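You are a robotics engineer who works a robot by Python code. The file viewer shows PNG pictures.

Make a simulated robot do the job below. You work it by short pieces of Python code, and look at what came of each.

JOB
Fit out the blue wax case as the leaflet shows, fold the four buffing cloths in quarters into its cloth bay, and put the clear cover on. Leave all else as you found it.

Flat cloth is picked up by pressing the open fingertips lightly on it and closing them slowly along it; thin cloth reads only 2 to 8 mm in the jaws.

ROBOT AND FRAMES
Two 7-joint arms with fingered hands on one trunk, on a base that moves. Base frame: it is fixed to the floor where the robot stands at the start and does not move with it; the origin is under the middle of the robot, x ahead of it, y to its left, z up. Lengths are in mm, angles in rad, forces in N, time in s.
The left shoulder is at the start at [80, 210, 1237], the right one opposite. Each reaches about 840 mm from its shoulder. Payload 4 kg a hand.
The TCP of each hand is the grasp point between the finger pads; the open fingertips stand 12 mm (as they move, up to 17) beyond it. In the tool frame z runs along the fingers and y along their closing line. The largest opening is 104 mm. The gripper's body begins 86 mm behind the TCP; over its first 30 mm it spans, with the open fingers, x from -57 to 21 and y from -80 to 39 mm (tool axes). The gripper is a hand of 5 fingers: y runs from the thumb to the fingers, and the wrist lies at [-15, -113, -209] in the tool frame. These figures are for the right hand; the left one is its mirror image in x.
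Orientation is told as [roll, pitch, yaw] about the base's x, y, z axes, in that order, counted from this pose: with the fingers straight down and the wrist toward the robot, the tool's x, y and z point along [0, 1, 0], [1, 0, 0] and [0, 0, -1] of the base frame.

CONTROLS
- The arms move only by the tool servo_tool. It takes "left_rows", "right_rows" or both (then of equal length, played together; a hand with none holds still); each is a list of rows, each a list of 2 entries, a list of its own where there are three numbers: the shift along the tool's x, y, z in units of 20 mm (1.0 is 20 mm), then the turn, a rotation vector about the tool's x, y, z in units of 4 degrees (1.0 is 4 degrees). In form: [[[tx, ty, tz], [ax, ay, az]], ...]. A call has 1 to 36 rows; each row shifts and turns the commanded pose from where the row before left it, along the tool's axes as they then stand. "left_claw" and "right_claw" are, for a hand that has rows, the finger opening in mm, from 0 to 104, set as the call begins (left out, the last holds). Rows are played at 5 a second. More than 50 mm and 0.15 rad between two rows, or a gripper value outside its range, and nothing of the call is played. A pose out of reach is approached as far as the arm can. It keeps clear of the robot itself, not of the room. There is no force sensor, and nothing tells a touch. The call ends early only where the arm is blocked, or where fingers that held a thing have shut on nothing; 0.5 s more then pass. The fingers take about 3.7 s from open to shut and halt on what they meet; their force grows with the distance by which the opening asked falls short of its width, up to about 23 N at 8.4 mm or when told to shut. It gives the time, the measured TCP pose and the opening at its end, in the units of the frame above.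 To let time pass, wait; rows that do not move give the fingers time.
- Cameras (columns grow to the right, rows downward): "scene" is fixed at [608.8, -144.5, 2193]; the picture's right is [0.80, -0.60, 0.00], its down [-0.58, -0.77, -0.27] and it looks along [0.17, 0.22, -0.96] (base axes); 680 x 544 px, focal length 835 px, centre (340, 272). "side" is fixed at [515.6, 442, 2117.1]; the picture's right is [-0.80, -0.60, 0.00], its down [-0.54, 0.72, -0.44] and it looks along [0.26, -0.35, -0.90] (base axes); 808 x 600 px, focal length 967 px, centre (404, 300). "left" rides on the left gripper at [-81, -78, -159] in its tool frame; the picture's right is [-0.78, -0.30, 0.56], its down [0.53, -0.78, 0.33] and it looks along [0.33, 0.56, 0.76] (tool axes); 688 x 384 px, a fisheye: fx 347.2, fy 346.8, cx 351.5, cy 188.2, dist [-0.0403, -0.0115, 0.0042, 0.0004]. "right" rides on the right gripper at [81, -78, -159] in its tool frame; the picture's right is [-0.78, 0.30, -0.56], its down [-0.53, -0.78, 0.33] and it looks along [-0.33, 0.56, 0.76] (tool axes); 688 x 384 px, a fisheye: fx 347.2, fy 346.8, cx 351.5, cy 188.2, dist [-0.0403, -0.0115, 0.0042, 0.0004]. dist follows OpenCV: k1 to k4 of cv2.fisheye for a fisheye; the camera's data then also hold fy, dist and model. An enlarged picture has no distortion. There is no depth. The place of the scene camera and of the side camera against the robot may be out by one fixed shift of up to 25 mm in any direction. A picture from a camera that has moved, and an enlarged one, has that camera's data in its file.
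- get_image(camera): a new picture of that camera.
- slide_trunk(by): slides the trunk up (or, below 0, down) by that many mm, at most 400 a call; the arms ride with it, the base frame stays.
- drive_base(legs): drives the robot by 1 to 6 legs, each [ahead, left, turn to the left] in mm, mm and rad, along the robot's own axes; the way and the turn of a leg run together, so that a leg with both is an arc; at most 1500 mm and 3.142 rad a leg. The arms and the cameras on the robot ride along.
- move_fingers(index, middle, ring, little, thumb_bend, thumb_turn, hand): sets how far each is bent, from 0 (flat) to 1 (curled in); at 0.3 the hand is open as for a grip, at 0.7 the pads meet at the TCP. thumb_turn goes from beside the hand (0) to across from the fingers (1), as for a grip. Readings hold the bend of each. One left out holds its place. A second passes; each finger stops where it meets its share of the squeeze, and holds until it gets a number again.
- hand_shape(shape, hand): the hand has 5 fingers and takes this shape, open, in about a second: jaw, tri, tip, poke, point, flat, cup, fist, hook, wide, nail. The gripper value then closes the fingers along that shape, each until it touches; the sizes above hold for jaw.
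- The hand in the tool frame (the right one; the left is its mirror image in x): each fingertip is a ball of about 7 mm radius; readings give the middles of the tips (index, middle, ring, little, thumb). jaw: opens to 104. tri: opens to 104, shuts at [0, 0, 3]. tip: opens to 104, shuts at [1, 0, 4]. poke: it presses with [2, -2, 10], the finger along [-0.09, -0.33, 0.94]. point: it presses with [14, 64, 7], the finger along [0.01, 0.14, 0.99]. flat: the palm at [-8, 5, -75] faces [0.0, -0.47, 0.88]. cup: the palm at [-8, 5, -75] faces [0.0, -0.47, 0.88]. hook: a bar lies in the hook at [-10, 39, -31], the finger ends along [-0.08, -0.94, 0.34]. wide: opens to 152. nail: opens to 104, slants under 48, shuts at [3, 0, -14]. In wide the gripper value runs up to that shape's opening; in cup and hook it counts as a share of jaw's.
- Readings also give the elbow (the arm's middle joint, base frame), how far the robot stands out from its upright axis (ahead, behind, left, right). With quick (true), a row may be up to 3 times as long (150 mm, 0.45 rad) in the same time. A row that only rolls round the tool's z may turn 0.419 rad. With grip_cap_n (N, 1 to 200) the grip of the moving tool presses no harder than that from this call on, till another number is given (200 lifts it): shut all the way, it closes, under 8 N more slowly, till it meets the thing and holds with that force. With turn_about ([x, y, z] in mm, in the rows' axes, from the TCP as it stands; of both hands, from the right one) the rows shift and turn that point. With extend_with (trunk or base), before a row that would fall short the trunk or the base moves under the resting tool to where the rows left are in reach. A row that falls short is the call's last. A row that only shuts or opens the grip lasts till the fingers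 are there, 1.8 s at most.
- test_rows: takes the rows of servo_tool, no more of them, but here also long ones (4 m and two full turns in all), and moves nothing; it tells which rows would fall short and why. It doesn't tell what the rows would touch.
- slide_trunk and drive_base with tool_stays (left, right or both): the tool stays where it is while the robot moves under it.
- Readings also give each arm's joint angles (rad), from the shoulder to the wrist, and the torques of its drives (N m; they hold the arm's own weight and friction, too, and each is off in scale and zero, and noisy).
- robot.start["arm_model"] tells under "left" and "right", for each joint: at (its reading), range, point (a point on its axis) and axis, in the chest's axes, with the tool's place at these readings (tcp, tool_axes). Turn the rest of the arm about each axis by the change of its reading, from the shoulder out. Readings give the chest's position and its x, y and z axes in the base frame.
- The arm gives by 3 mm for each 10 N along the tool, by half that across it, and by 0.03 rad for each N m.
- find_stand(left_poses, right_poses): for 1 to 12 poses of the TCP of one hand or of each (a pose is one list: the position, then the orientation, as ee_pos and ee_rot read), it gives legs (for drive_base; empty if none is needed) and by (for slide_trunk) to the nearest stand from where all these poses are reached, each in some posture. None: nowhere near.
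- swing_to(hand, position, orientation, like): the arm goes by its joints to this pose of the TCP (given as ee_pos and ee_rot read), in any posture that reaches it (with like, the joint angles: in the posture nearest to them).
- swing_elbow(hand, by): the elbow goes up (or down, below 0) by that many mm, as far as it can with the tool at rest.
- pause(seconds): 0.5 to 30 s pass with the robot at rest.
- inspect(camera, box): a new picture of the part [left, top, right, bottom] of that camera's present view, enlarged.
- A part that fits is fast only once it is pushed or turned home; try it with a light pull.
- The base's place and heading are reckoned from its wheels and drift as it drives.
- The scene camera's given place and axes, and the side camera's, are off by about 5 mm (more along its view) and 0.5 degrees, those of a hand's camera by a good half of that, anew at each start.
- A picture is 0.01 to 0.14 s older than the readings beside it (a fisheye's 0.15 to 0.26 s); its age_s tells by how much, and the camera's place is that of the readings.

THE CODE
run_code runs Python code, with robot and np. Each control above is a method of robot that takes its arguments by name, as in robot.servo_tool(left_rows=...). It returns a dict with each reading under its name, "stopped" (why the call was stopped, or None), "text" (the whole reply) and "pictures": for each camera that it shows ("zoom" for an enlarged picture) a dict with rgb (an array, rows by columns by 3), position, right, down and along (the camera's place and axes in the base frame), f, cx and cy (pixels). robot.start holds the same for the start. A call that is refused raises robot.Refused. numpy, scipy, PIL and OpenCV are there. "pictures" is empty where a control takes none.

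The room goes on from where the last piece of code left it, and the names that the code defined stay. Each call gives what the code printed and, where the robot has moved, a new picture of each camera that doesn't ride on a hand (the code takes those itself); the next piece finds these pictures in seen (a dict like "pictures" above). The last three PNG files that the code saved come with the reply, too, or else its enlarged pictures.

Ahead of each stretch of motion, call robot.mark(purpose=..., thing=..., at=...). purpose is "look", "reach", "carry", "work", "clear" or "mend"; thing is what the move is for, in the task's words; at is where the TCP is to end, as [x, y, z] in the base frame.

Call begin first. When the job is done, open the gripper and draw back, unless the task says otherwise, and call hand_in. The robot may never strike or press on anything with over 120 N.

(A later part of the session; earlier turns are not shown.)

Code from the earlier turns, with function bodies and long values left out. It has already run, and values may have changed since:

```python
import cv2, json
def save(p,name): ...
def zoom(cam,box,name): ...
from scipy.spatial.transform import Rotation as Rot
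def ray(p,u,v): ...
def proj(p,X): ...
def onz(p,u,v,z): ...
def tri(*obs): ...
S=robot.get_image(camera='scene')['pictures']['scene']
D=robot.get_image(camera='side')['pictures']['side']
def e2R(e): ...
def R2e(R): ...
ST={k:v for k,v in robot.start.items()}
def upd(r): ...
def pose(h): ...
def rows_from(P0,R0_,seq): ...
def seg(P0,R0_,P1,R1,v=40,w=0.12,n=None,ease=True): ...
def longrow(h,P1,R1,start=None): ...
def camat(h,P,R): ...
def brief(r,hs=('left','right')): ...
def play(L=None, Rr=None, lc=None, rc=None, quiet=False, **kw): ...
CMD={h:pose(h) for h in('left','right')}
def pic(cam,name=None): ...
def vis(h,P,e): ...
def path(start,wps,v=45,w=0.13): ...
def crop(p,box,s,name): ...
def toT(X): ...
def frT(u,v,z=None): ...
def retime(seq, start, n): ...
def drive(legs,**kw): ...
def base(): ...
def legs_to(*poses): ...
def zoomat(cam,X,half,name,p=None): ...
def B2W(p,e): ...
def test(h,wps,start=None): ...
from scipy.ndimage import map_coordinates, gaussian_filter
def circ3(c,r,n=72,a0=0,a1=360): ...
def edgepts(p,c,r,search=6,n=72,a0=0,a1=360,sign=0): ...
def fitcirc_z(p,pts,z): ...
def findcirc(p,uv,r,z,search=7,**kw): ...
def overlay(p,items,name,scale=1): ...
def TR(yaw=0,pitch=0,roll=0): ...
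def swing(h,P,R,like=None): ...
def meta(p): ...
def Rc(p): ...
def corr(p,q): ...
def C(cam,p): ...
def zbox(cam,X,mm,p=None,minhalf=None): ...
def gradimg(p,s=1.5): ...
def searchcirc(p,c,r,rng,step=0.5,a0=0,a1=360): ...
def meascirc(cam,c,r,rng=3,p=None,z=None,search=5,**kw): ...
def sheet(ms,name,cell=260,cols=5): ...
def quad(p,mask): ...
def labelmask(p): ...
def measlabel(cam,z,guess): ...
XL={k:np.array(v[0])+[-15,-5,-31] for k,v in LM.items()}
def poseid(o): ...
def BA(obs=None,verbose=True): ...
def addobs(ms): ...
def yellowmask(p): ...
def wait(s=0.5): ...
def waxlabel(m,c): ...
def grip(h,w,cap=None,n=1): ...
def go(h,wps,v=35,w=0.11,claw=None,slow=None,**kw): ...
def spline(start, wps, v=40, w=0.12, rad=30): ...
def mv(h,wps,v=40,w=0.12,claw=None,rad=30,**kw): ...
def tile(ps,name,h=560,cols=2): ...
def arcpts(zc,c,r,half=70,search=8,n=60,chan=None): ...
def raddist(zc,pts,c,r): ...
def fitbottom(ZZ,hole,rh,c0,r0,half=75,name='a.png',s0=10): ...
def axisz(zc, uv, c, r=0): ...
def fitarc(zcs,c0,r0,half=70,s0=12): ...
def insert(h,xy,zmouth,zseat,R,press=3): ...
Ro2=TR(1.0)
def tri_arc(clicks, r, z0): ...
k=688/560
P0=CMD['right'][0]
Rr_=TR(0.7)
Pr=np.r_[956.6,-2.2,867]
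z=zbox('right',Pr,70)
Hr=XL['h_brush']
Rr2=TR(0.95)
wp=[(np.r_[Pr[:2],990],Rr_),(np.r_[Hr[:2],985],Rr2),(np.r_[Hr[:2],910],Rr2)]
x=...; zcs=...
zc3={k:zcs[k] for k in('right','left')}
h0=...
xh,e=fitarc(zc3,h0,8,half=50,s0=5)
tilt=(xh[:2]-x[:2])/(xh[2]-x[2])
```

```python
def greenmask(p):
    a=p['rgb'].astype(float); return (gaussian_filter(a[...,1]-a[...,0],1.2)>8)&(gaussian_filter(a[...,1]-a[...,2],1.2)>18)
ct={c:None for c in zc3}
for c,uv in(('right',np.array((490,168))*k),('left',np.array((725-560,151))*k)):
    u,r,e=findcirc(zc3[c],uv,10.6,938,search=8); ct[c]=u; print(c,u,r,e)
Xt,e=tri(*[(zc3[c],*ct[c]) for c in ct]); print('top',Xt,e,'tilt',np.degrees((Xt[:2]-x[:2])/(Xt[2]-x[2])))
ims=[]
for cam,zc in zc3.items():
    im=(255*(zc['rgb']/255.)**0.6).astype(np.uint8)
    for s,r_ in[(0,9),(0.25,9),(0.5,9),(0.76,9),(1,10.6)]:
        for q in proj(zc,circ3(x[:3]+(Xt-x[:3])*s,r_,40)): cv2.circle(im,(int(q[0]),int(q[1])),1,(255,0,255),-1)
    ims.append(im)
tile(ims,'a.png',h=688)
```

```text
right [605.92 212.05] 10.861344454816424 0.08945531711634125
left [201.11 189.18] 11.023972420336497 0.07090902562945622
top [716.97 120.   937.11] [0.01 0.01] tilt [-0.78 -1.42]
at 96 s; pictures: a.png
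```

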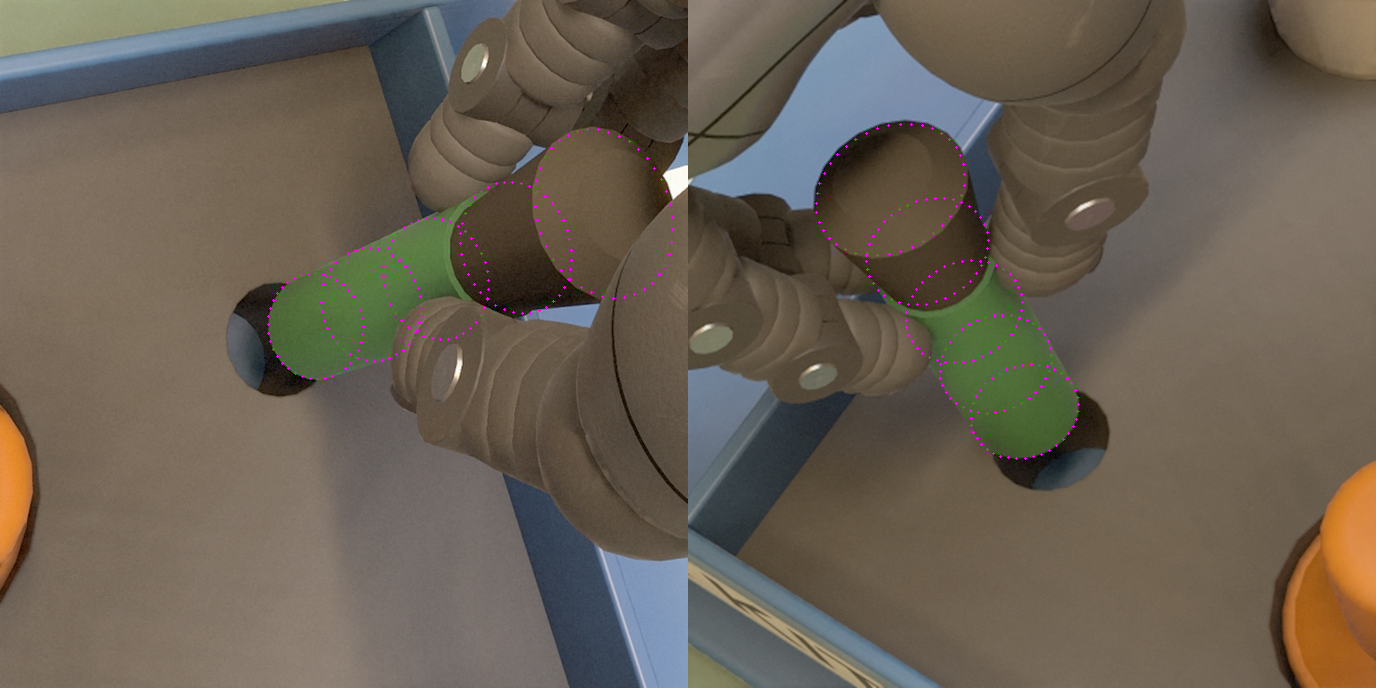

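```python
a=(Xt-x[:3]); a/=np.linalg.norm(a); Rfix=Rot.from_rotvec(np.cross(a,[0,0,1])).as_matrix(); Rr3=Rfix@Rr2
tgt=Hr[:2]+(Rfix@(pose('right')[0]-x[:3]))[:2]; print(tgt)
insert('right',tgt,902,870.3,Rr3)
wait()
ZZ={cam:zbox(cam,np.r_[Hr[:2],870],50) for cam in('right','left','scene')}
tile(list(ZZ.values()),'b.png',cols=3,h=450)
ct={}
for c in('right','left'):
    m=meascirc(c,np.r_[Hr[:2],898],10.9,3,z=ZZ[c]); ct[c]=(C(c,ZZ[c]),*m['uv'])
print(tri(*ct.values()))
```

```text
[718.   119.23]
at mouth [717.6 120.2 901.1] err [ 0.4  -0.97]
[718.1 119.3 894.9] [-0.19 -0.2   0.27 -0.51  0.06 -0.02 -0.11]
[717.1 119.7 869.9] [-0.09 -3.94 -1.89 -1.27  0.1  -0.43 -0.22] None 11.0
(array([716.51, 120.38, 899.54]), array([0.02, 0.02]))
at 100 s; pictures: scene, side, b.png
```

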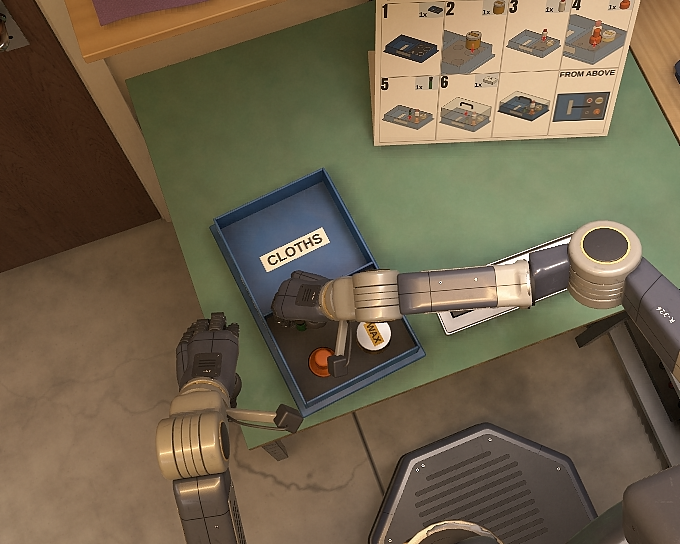

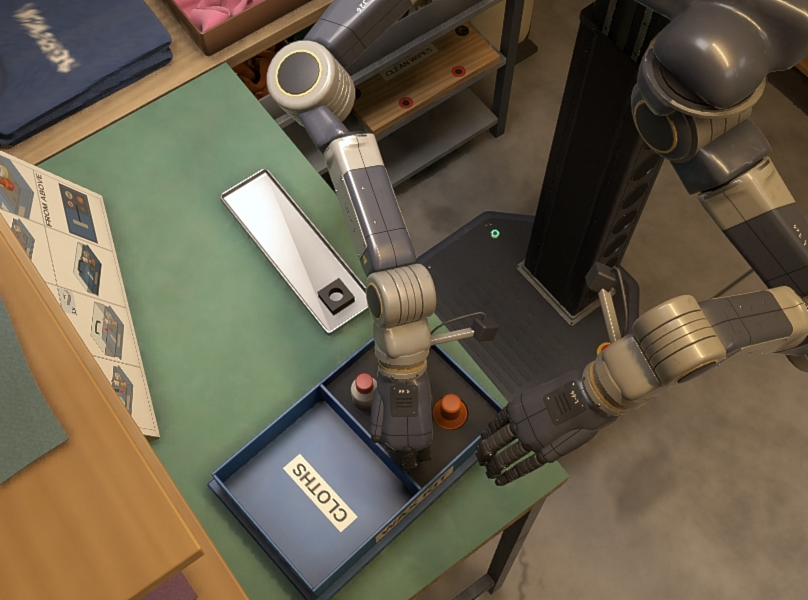

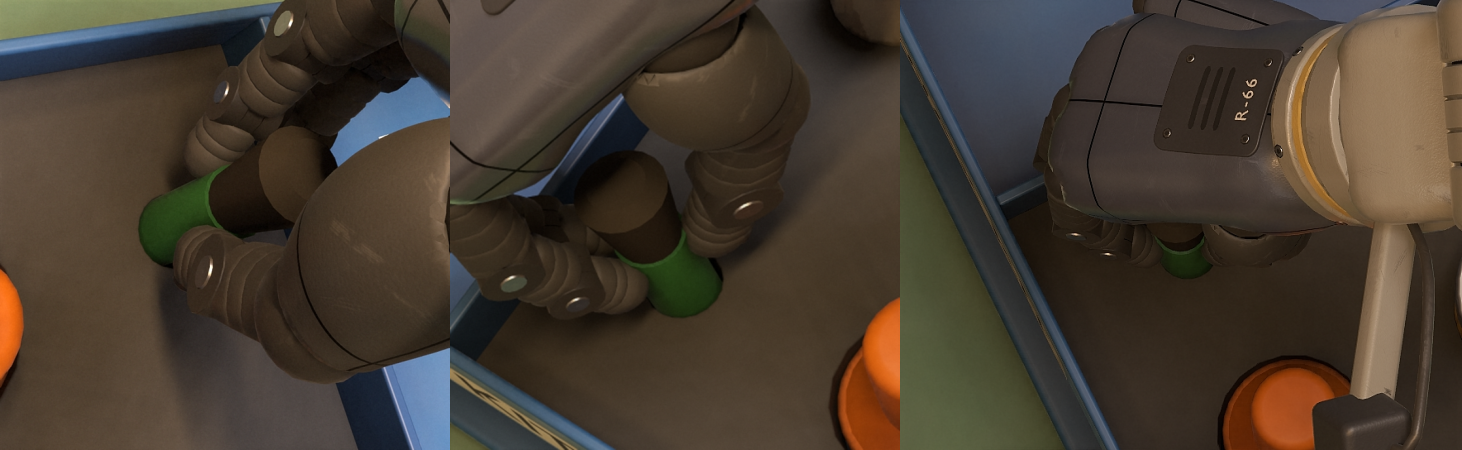

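```python
sc,sd=C('scene',S),C('side',D)
ZT=804
c1=onz(sd,568,478,ZT); c2=onz(sd,226,63,ZT); c3=onz(sc,126,80,ZT); print(c1,onz(sc,248,449,ZT),c2,c3)
TO=c1[:2].copy(); d=c2[:2]-c1[:2]; TA=np.arctan2(d[1],d[0]); TU=np.array([np.cos(TA),np.sin(TA)]); TV=np.array([-np.sin(TA),np.cos(TA)]); HD=TA+np.pi/2
print(np.degrees(TA),toT(c2),toT(c3),toT(np.r_[base()[:2],0]),np.degrees(base()[2]-HD))
for n,p,uv,z in[('leaf LL',sc,(375,145),806),('leaf LR',sc,(608,137),806),('tray',sc,(428,289),815),('tray',sc,(447,334),815),('tray',sc,(587,230),815),('tray',sc,(606,272),815),
   ('case FR flange',sd,(208,485),810),('case NR flange',sc,(426,354),810),('case FL',sc,(208,228),810),('bin corner bottom',sd,(206,56),800),('bin corner top',sd,(203,32),860),('shirt',sd,(173,60),805),('shirt',sd,(0,150),805)]:
    print(n,toT(onz(p,*uv,z)))
robot.mark(purpose='clear',thing='brush',at=[718,119,960])
P0=CMD['right'][0]
r=play(None,[(P0+[0,0,2.5],Rr3)]*3,rc=36)
wp=[(np.r_[P0[:2],965],Rr3),(frT(600,100,1030),TR(0.1)),(frT(900,-90,1060),TR(-0.9))]
test('right',wp)
```

```text
[531.8   17.79 804.  ] [531.46  13.7  804.  ] [1390.03 -237.82  804.  ] [733.06 690.35 804.  ]
-16.585204801623323 [895.49   0.   804.  ] [  0.91 702.03 804.  ] [ 404.61 -329.92    0.  ] 1.5280844047349982
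leaf LL [383.23 424.2  806.  ]
leaf LR [782.96 295.46 806.  ]
tray [371.44 142.1  815.  ]
tray [372.35  59.18 815.  ]
tray [669.19 145.69 815.  ]
tray [667.85  65.75 815.  ]
case FR flange [281.81 404.28 810.  ]
case NR flange [327.75  40.55 810.  ]
case FL [ 55.02 375.35 810.  ]
bin corner bottom [932.06  18.48 800.  ]
bin corner top [928.24  13.66 860.  ]
shirt [953.7   69.84 805.  ]
shirt [958.74 389.82 805.  ]
t 101.4 stopped: None
  right [718.  119.7 868.6] [0.023, 0.014, 2.22] grip 31.3
right every row is in reach
at 101 s; pictures: scene, side
```

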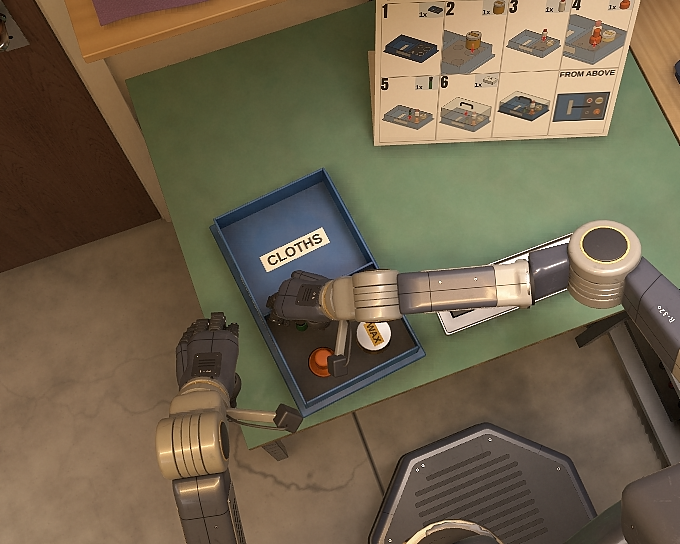

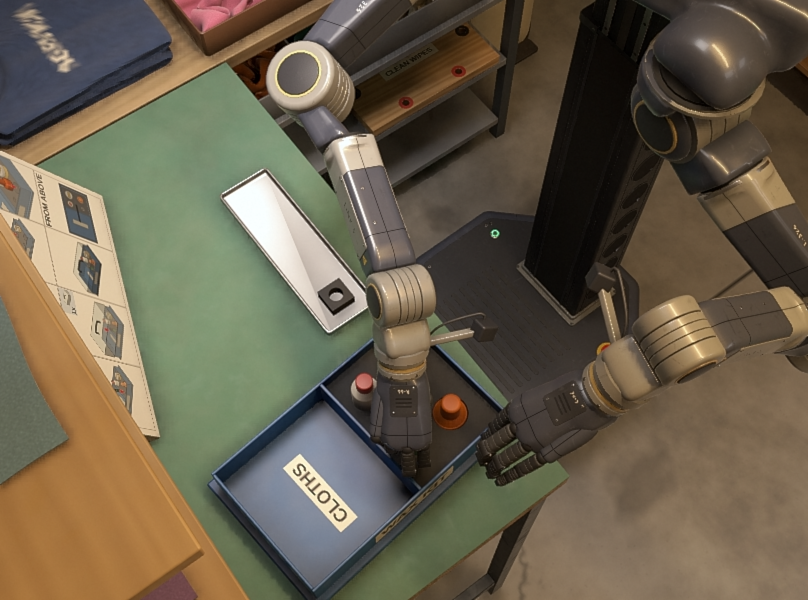

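```python
wp=[(np.r_[P0[:2],965],Rr3),(frT(600,100,1030),TR(0.1)),(frT(930,-110,1040),TR(-1.1))]
if test('right',wp):
    robot.mark(purpose='reach',thing='buffing cloth',at=wp[-1][0].tolist())
    mv('right',wp,v=42,w=0.13,claw=70); wait(); print(ST['right_joint angles'],ST['right_elbow'])
    R11=pic('right','r.png')
    ZP=zbox('right',frT(1000,-70,840),130,R11); save(ZP,'a.png')
    ZPD=zoom('side',[150,0,300,110],'b.png')
```

```text
right every row is in reach
t 107.1 stopped: None
  right [1392.3 -353.8 1039.3] [0.002, 0.002, 0.182] grip 69.5
[1.817, 0.602, -0.562, 2.199, 0.41, -2.007, 0.211] [1178.0, -473.0, 980.0]
at 108 s; pictures: scene, side, r.png, a.png, b.png
```

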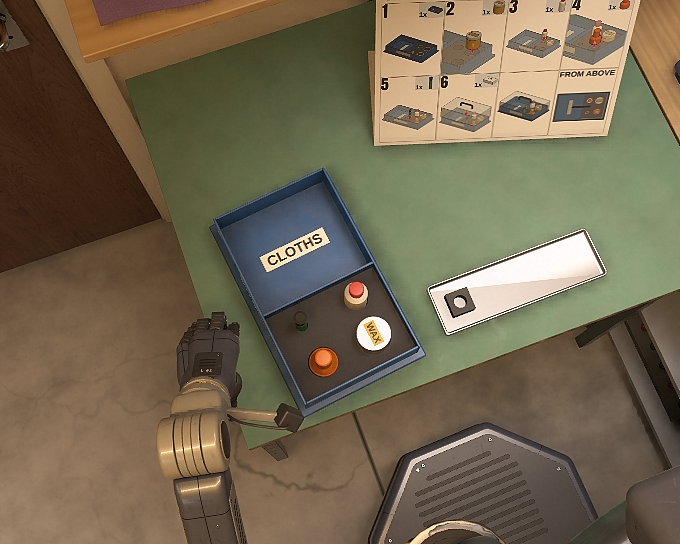

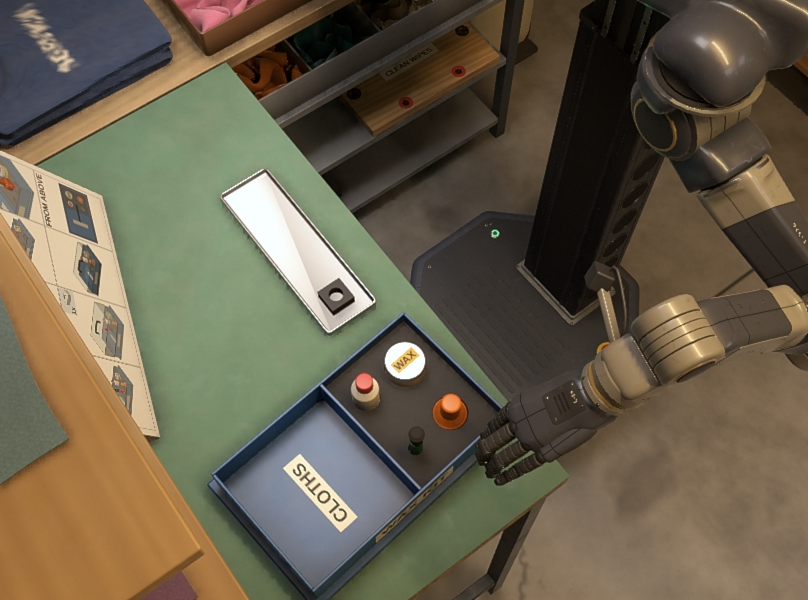

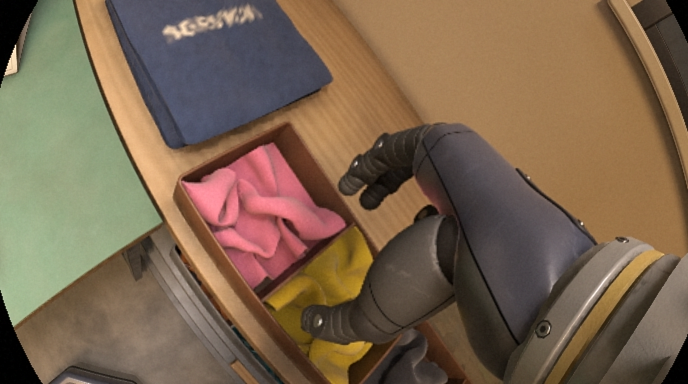

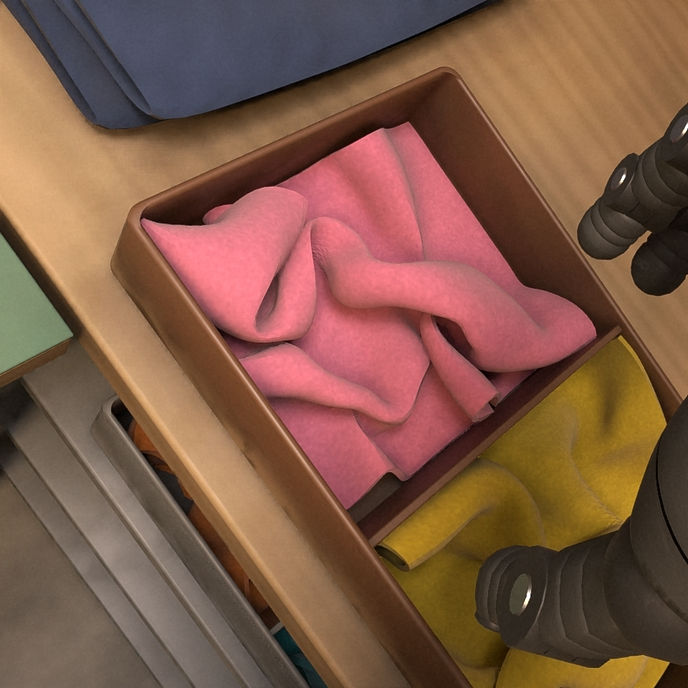

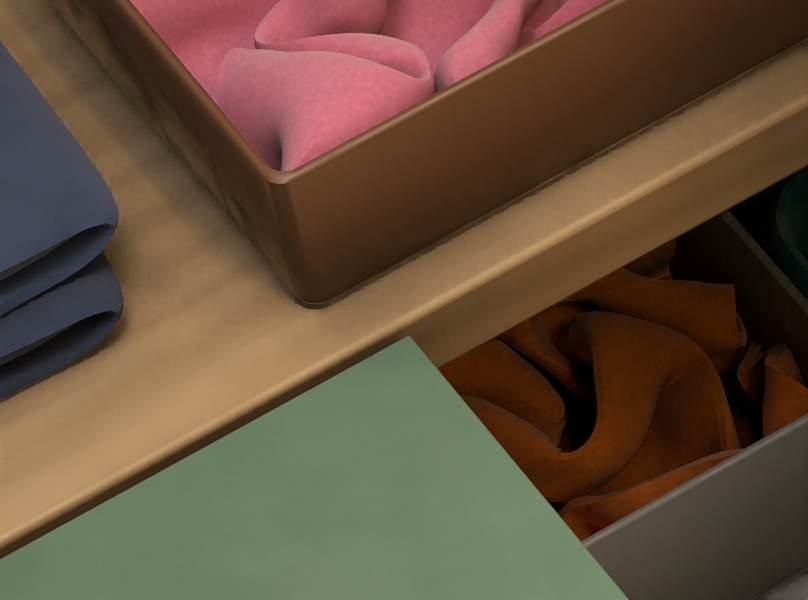

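```python
a_,b_=C('right',ZP),C('side',ZPD)
for n,p,q in[('cloth corner',(141,219),(283,168)),('fold tip',(257,328),(427,72)),('ridge end',(318,222),(258,42)),('hump',(262,188),(233,50)),('rim corner',(135,207),(282,181)),('bin foot',(113,268),(313,306)),('table corner',(73,337),(409,337))]:
    X,e=tri((a_,*p),(b_,*q)); print(n,toT(X),e)
for n,p,z in[('rim far',(448,69),868),('rim div far',(625,327),868),('rim div near',(360,535),868),('ridge mid',(430,280),850),('ridge end',(560,320),855),('corner far',(408,122),830),('corner near',(345,507),830)]:
    print(n,toT(onz(a_,*p,z)))
```

```text
cloth corner [929.18  13.66 861.03] [0.01 0.01]
fold tip [941.85 -43.45 855.6 ] [1.37 1.37]
ridge end [997.39 -13.79 838.68] [0.63 0.63]
hump [972.2    3.63 868.02] [0.68 0.68]
rim corner [928.56  17.34 859.51] [2.31 2.31]
bin foot [927.62  16.04 800.07] [0.7 0.7]
table corner [900.34  -2.2  798.76] [0.25 0.25]
rim far [1082.2    16.53  868.  ]
rim div far [1083.16 -133.97  868.  ]
rim div near [ 925.95 -128.7   868.  ]
ridge mid [1020.    -62.88  850.  ]
ridge end [1062.86 -113.08  855.  ]
corner far [1071.57   10.61  830.  ]
corner near [ 939.04 -121.85  830.  ]
at 108 s; pictures: none, as the robot has not moved
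```

```python
ZT=800
Rk=TR(-0.99); Pk=frT(1018,-60,895)
if test('right',[(Pk,Rk)]):
    robot.mark(purpose='reach',thing='buffing cloth',at=frT(1018,-60,835).tolist())
    mv('right',[(Pk,Rk)],v=35,claw=55); wait()
    ZP2=zbox('right',frT(1005,-55,840),105); save(ZP2,'a.png')
```

```text
right every row is in reach
t 109.5 stopped: None
  right [1490.9 -331.3  894.4] [-0.003, 0.002, 0.285] grip 54.5
at 110 s; pictures: scene, side, a.png
```

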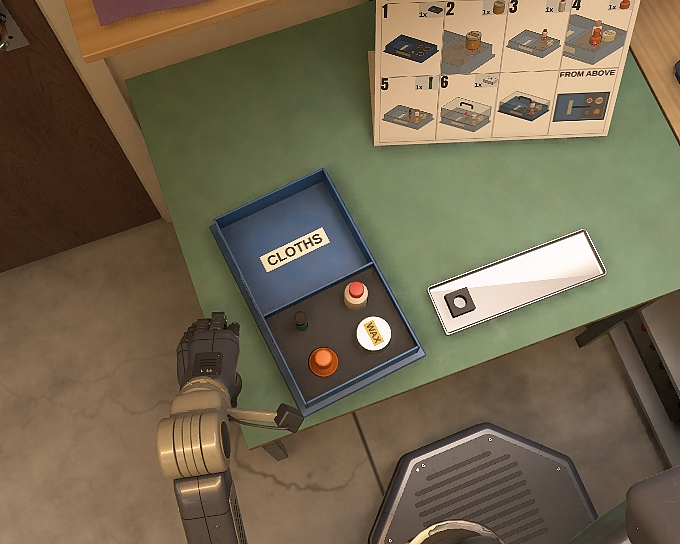

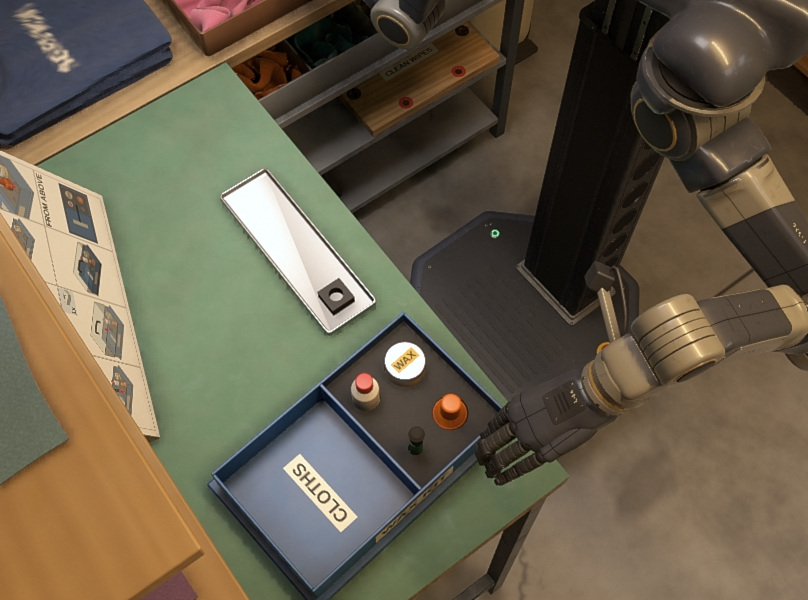

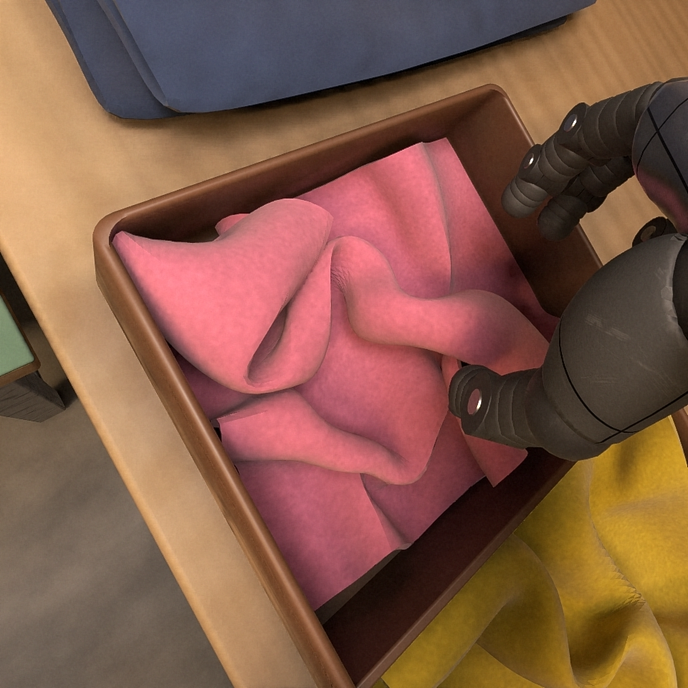

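```python
from scipy.ndimage import uniform_filter, median_filter
def ortho(pc,u0,u1,v0,v1,z,res=1.0,rgb=None):
    us=np.arange(u0,u1,res); vs=np.arange(v1,v0,-res); U,V=np.meshgrid(us,vs)
    X=np.stack([TO[0]+U*TU[0]+V*TV[0],TO[1]+U*TU[1]+V*TV[1],np.broadcast_to(z,U.shape)],-1).reshape(-1,3)
    uv=proj(pc,X).reshape(*U.shape,2).astype(np.float32)
    return cv2.remap(pc['rgb'] if rgb is None else rgb,uv[...,0]-0.5,uv[...,1]-0.5,cv2.INTER_LINEAR)
def sweep(pa,pb,u0,u1,v0,v1,zs,res=0.7,win=17):
    def prep(p):
        g=np.log(p['rgb'].astype(np.float32).mean(2)+8); return (gaussian_filter(g,1.0)-gaussian_filter(g,6)).astype(np.float32)
    ga,gb=prep(pa),prep(pb); sc_=[]
    for z in zs:
        A=ortho(pa,u0,u1,v0,v1,z,res,ga); B=ortho(pb,u0,u1,v0,v1,z,res,gb); A=np.tanh(A/0.02); B=np.tanh(B/0.02)
        f=lambda x: uniform_filter(x,win); ma,mb=f(A),f(B)
        sc_.append((f(A*B)-ma*mb)/np.sqrt(np.maximum((f(A*A)-ma**2)*(f(B*B)-mb**2),1e-6)))
    sc_=np.array(sc_); return np.array(zs)[sc_.argmax(0)],sc_.max(0)
Hm,cf=sweep(C('right',ZP),C('right',ZP2),920,1095,-145,25,np.arange(800,880,1.0))
Hm=median_filter(Hm,7)
col=cv2.applyColorMap(((Hm-800)/80*255).astype(np.uint8),cv2.COLORMAP_TURBO)[...,::-1].copy(); col[cf<0.35]=0
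tile([col,ortho(C('right',ZP2),920,1095,-145,25,Hm,0.7)],'a.png',h=600)
for v in range(-10,-130,-15): print(v,[int(Hm[int((25-v)/0.7),int((u-920)/0.7)]) for u in range(940,1085,10)])
```

```text
-10 [859, 859, 858, 855, 851, 846, 841, 833, 853, 863, 850, 838, 831, 828, 819]
-25 [857, 861, 873, 862, 840, 831, 829, 835, 839, 857, 842, 827, 823, 828, 819]
-40 [844, 850, 832, 817, 830, 837, 813, 845, 862, 849, 837, 828, 818, 834, 819]
-55 [847, 847, 843, 844, 819, 820, 860, 860, 854, 842, 834, 823, 813, 833, 820]
-70 [838, 838, 839, 844, 800, 812, 821, 851, 863, 878, 867, 854, 819, 834, 822]
-85 [820, 827, 838, 835, 832, 827, 828, 820, 801, 825, 853, 837, 820, 811, 820]
-100 [821, 813, 823, 833, 835, 839, 833, 861, 833, 816, 810, 837, 832, 819, 804]
-115 [817, 831, 829, 825, 832, 858, 853, 827, 827, 847, 839, 811, 832, 802, 844]
at 110 s; pictures: a.png
```

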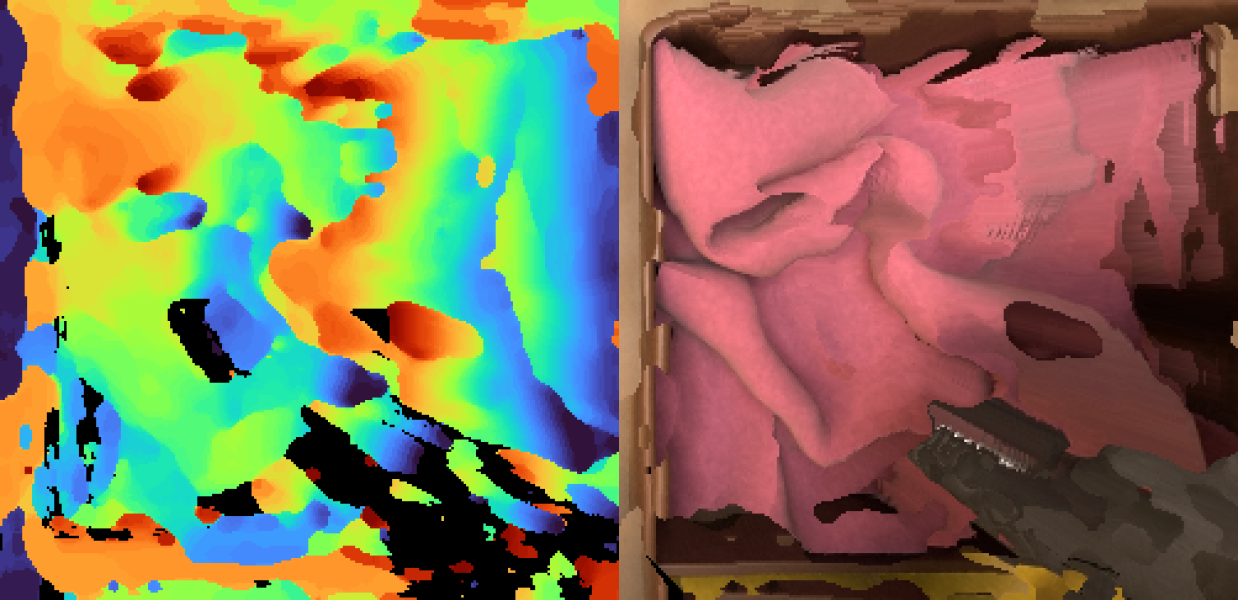

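```python
def descend(h,P,R,z0,step=6,lag=1.8):
    # go to z0 over P, then on down to P in steps; stop when the hand is held up
    go(h,[(np.r_[P[:2],z0],R)],v=20,quiet=True); z=z0
    while z>P[2]+0.01:
        z=max(P[2],z-step); r=go(h,[(np.r_[P[:2],z],R)],v=step,quiet=True); m=pose(h)[0]
        print(round(z,1),m,np.array(r[h+'_joint torques']),r['stopped'])
        if m[2]-z>lag or r['stopped']: print('held up'); return False
    return True
Pk=frT(1016,-62,848)
ok=descend('right',Pk,Rk,872,step=8)
wait(); z=zbox('right',frT(1005,-55,840),90); save(z,'a.png'); print(ST['right_fingertips'])
```

```text
864 [1488.2 -332.3  863.9] [-0.29 11.11  0.66  7.95  0.31  0.76  0.02] None
856 [1488.4 -332.9  856.1] [-1.27 10.38  0.55  8.79  0.18  0.71  0.12] None
848.0 [1487.7 -332.6  847.2] [-0.62 10.44  0.42  8.84  0.18  0.66  0.08] None
[[7.6, 35.2, 4.3], [-8.4, 35.0, 4.1], [-25.1, -7.3, -56.0], [-35.6, -7.9, -62.1], [0.1, -34.7, 3.0]]
at 113 s; pictures: scene, side, a.png
```

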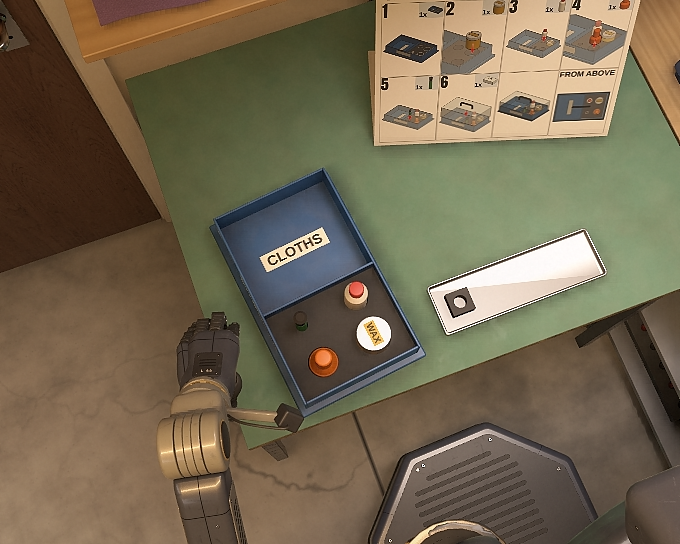

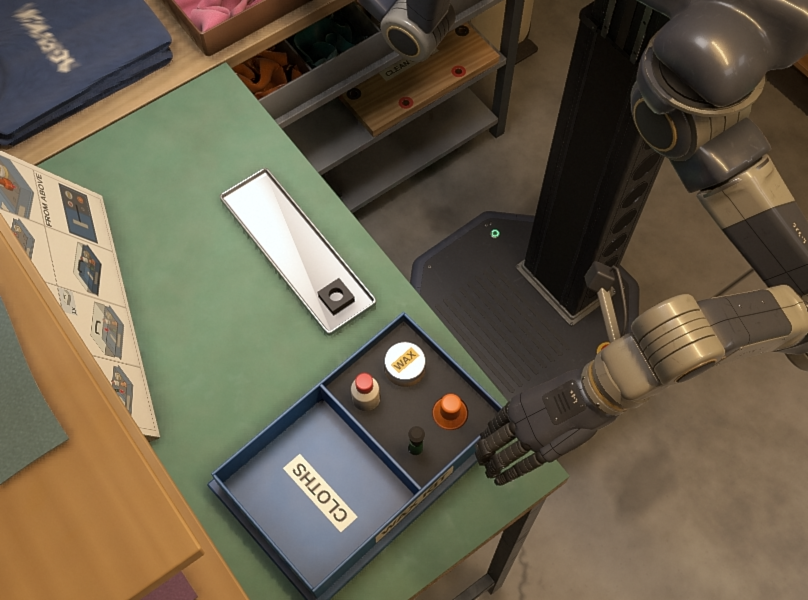

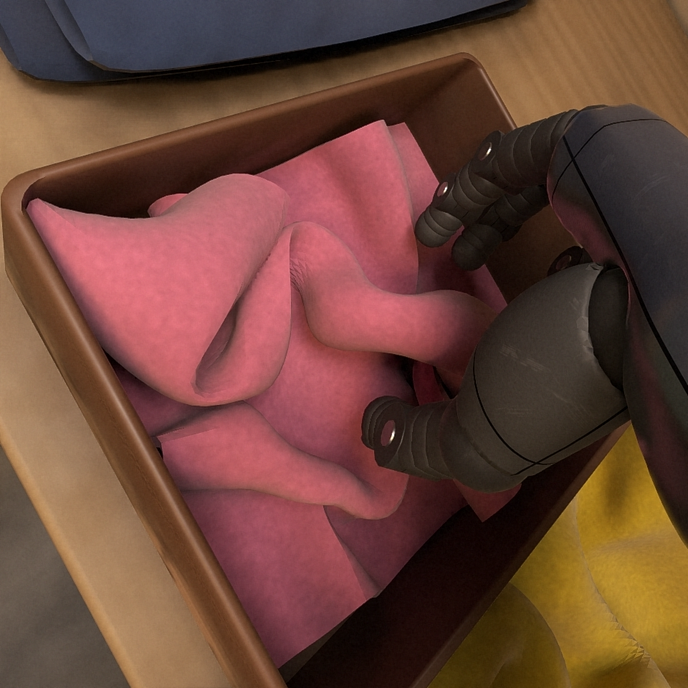

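```python
grip('right',0,cap=9,n=2); wait(); print(ST['right_grip_width'],ST['right_fingertips'])
z=zbox('right',frT(1005,-55,840),90); save(z,'a.png')
```

```text
t 116.3 None grip 0.0 [[9.1, 3.3, 4.2], [-8.2, 4.9, 5.3], [-24.1, -6.6, -63.1], [-35.8, -8.3, -68.4], [0.0, -11.5, 4.2]]
0.0 [[9.1, 3.3, 4.2], [-8.2, 4.9, 5.3], [-25.8, -5.7, -64.2], [-37.2, -6.2, -70.1], [0.0, -11.5, 4.2]]
at 117 s; pictures: scene, side, a.png
```

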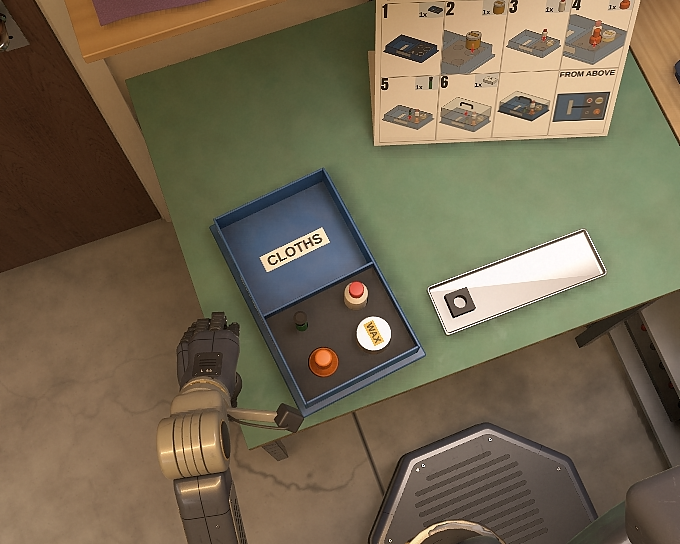

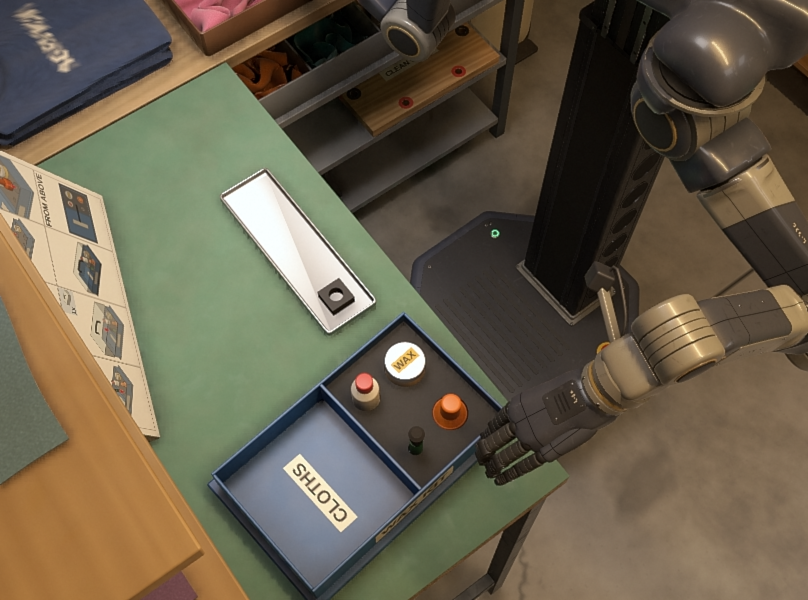

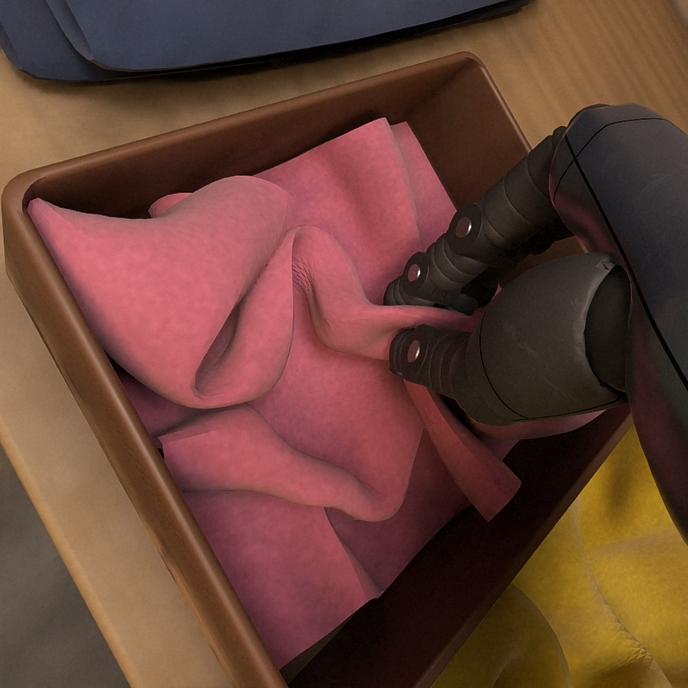

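```python
robot.mark(purpose='carry',thing='buffing cloth',at=frT(700,200,1080).tolist())
r=go('right',[(Pk+[0,0,30],Rk)],v=10,claw=0,grip_cap_n=23)
r=mv('right',[(Pk+[0,0,150],Rk),(frT(1000,-40,1090),Rk)],v=28); wait()
print(ST['right_grip_width'],ST['right_fingertips'])
z=zoom('right',[180,120,480,384],'a.png')
```

```text
t 117.9 stopped: None
  right [1488.4 -333.2  878.2] [-0.003, 0.002, 0.291] grip 0.0
t 120.3 stopped: None
  right [1479.2 -307.  1089.7] [-0.003, 0.002, 0.291] grip 0.0
0.0 [[7.7, 1.9, 4.6], [-10.0, 2.7, 4.0], [-24.3, -4.1, -66.2], [-36.6, -5.8, -70.6], [-0.7, -10.2, 3.7]]
at 121 s; pictures: scene, side, a.png
```

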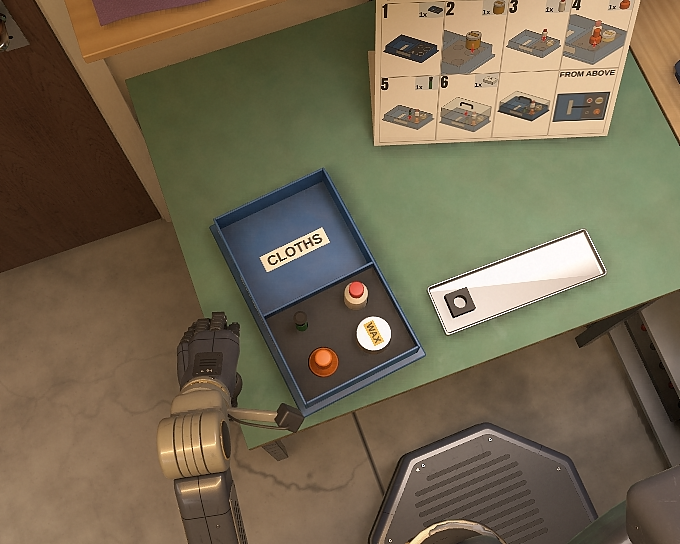

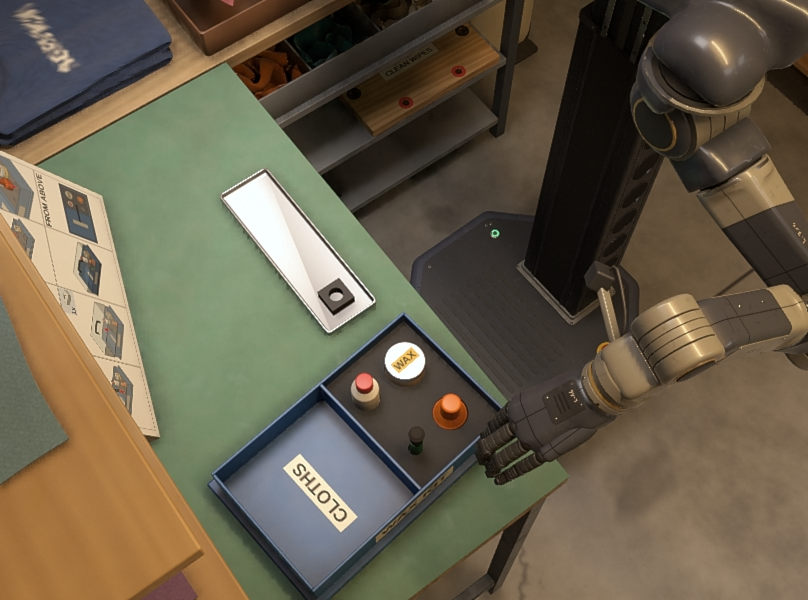

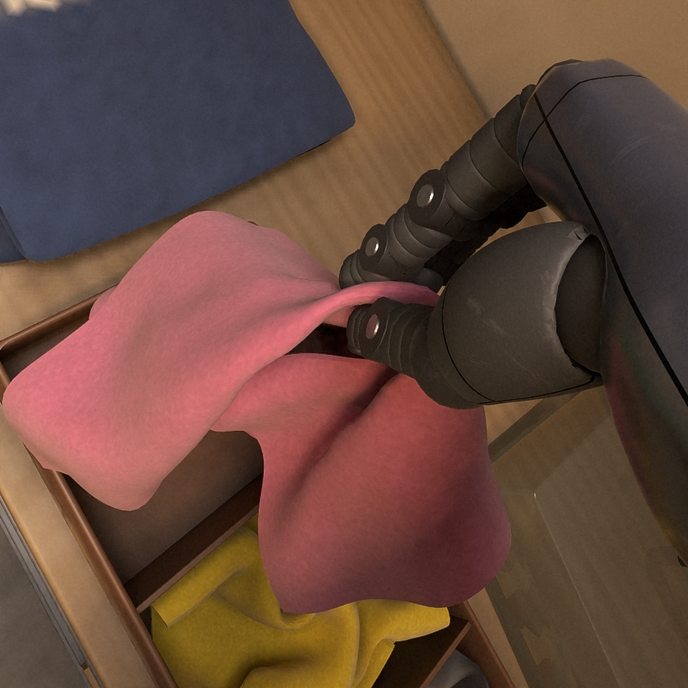

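```python
wp=[(frT(800,100,1070),TR(-0.5)),(frT(560,230,1020),TR(0))]
if test('right',wp):
    mv('right',wp,v=35); wait(1.0)
    pl=pic('left','l.png')
    c=frT(560,230,940)
    Zs={cam:zbox(cam,c,190) for cam in('scene','side','left','right')}
    tile([z for z in Zs.values() if z],'a.png')
```

```text
right every row is in reach
t 125.7 stopped: None
  right [1135.1   78.3 1019.5] [0.0, -0.002, 1.279] grip 0.0
at 127 s; pictures: scene, side, l.png, a.png
```

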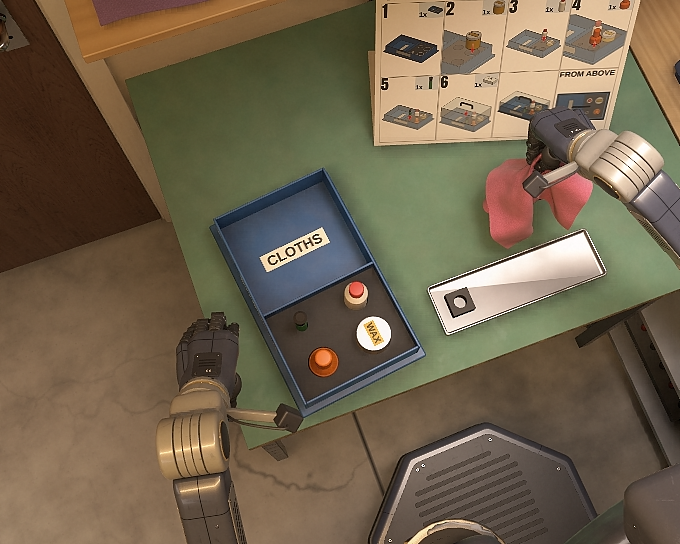

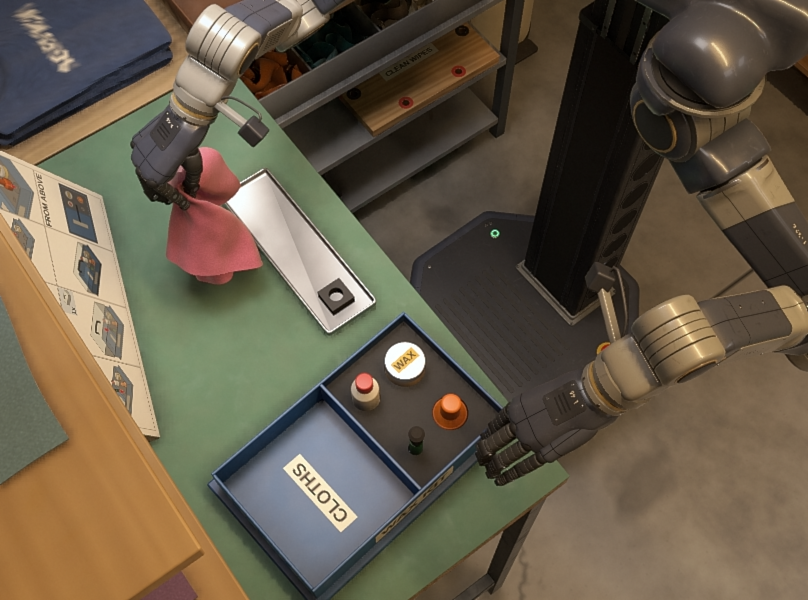

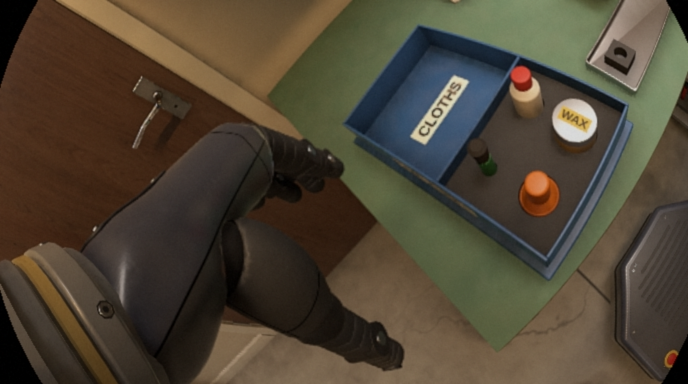

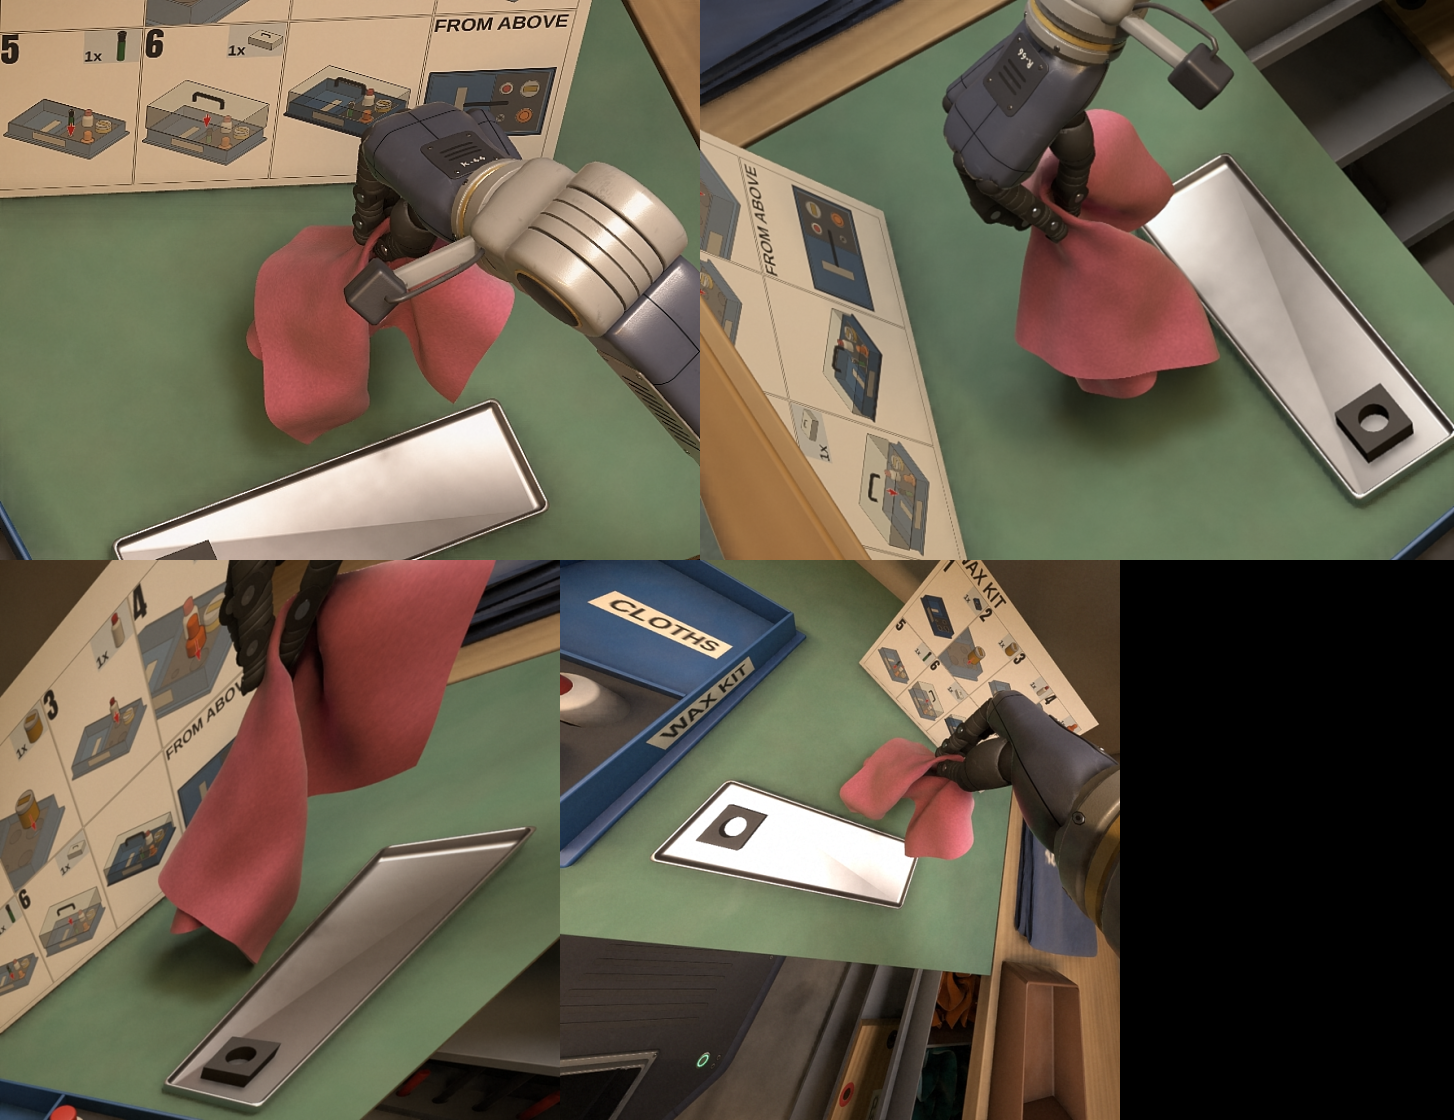

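```python
c=frT(540,210,920)
Zs={cam:zbox(cam,c,135) for cam in('scene','side','left')}
save(Zs['scene'],'a.png');save(Zs['side'],'b.png');save(Zs['left'],'c.png')
```

```text
at 128 s; pictures: a.png, b.png, c.png
```

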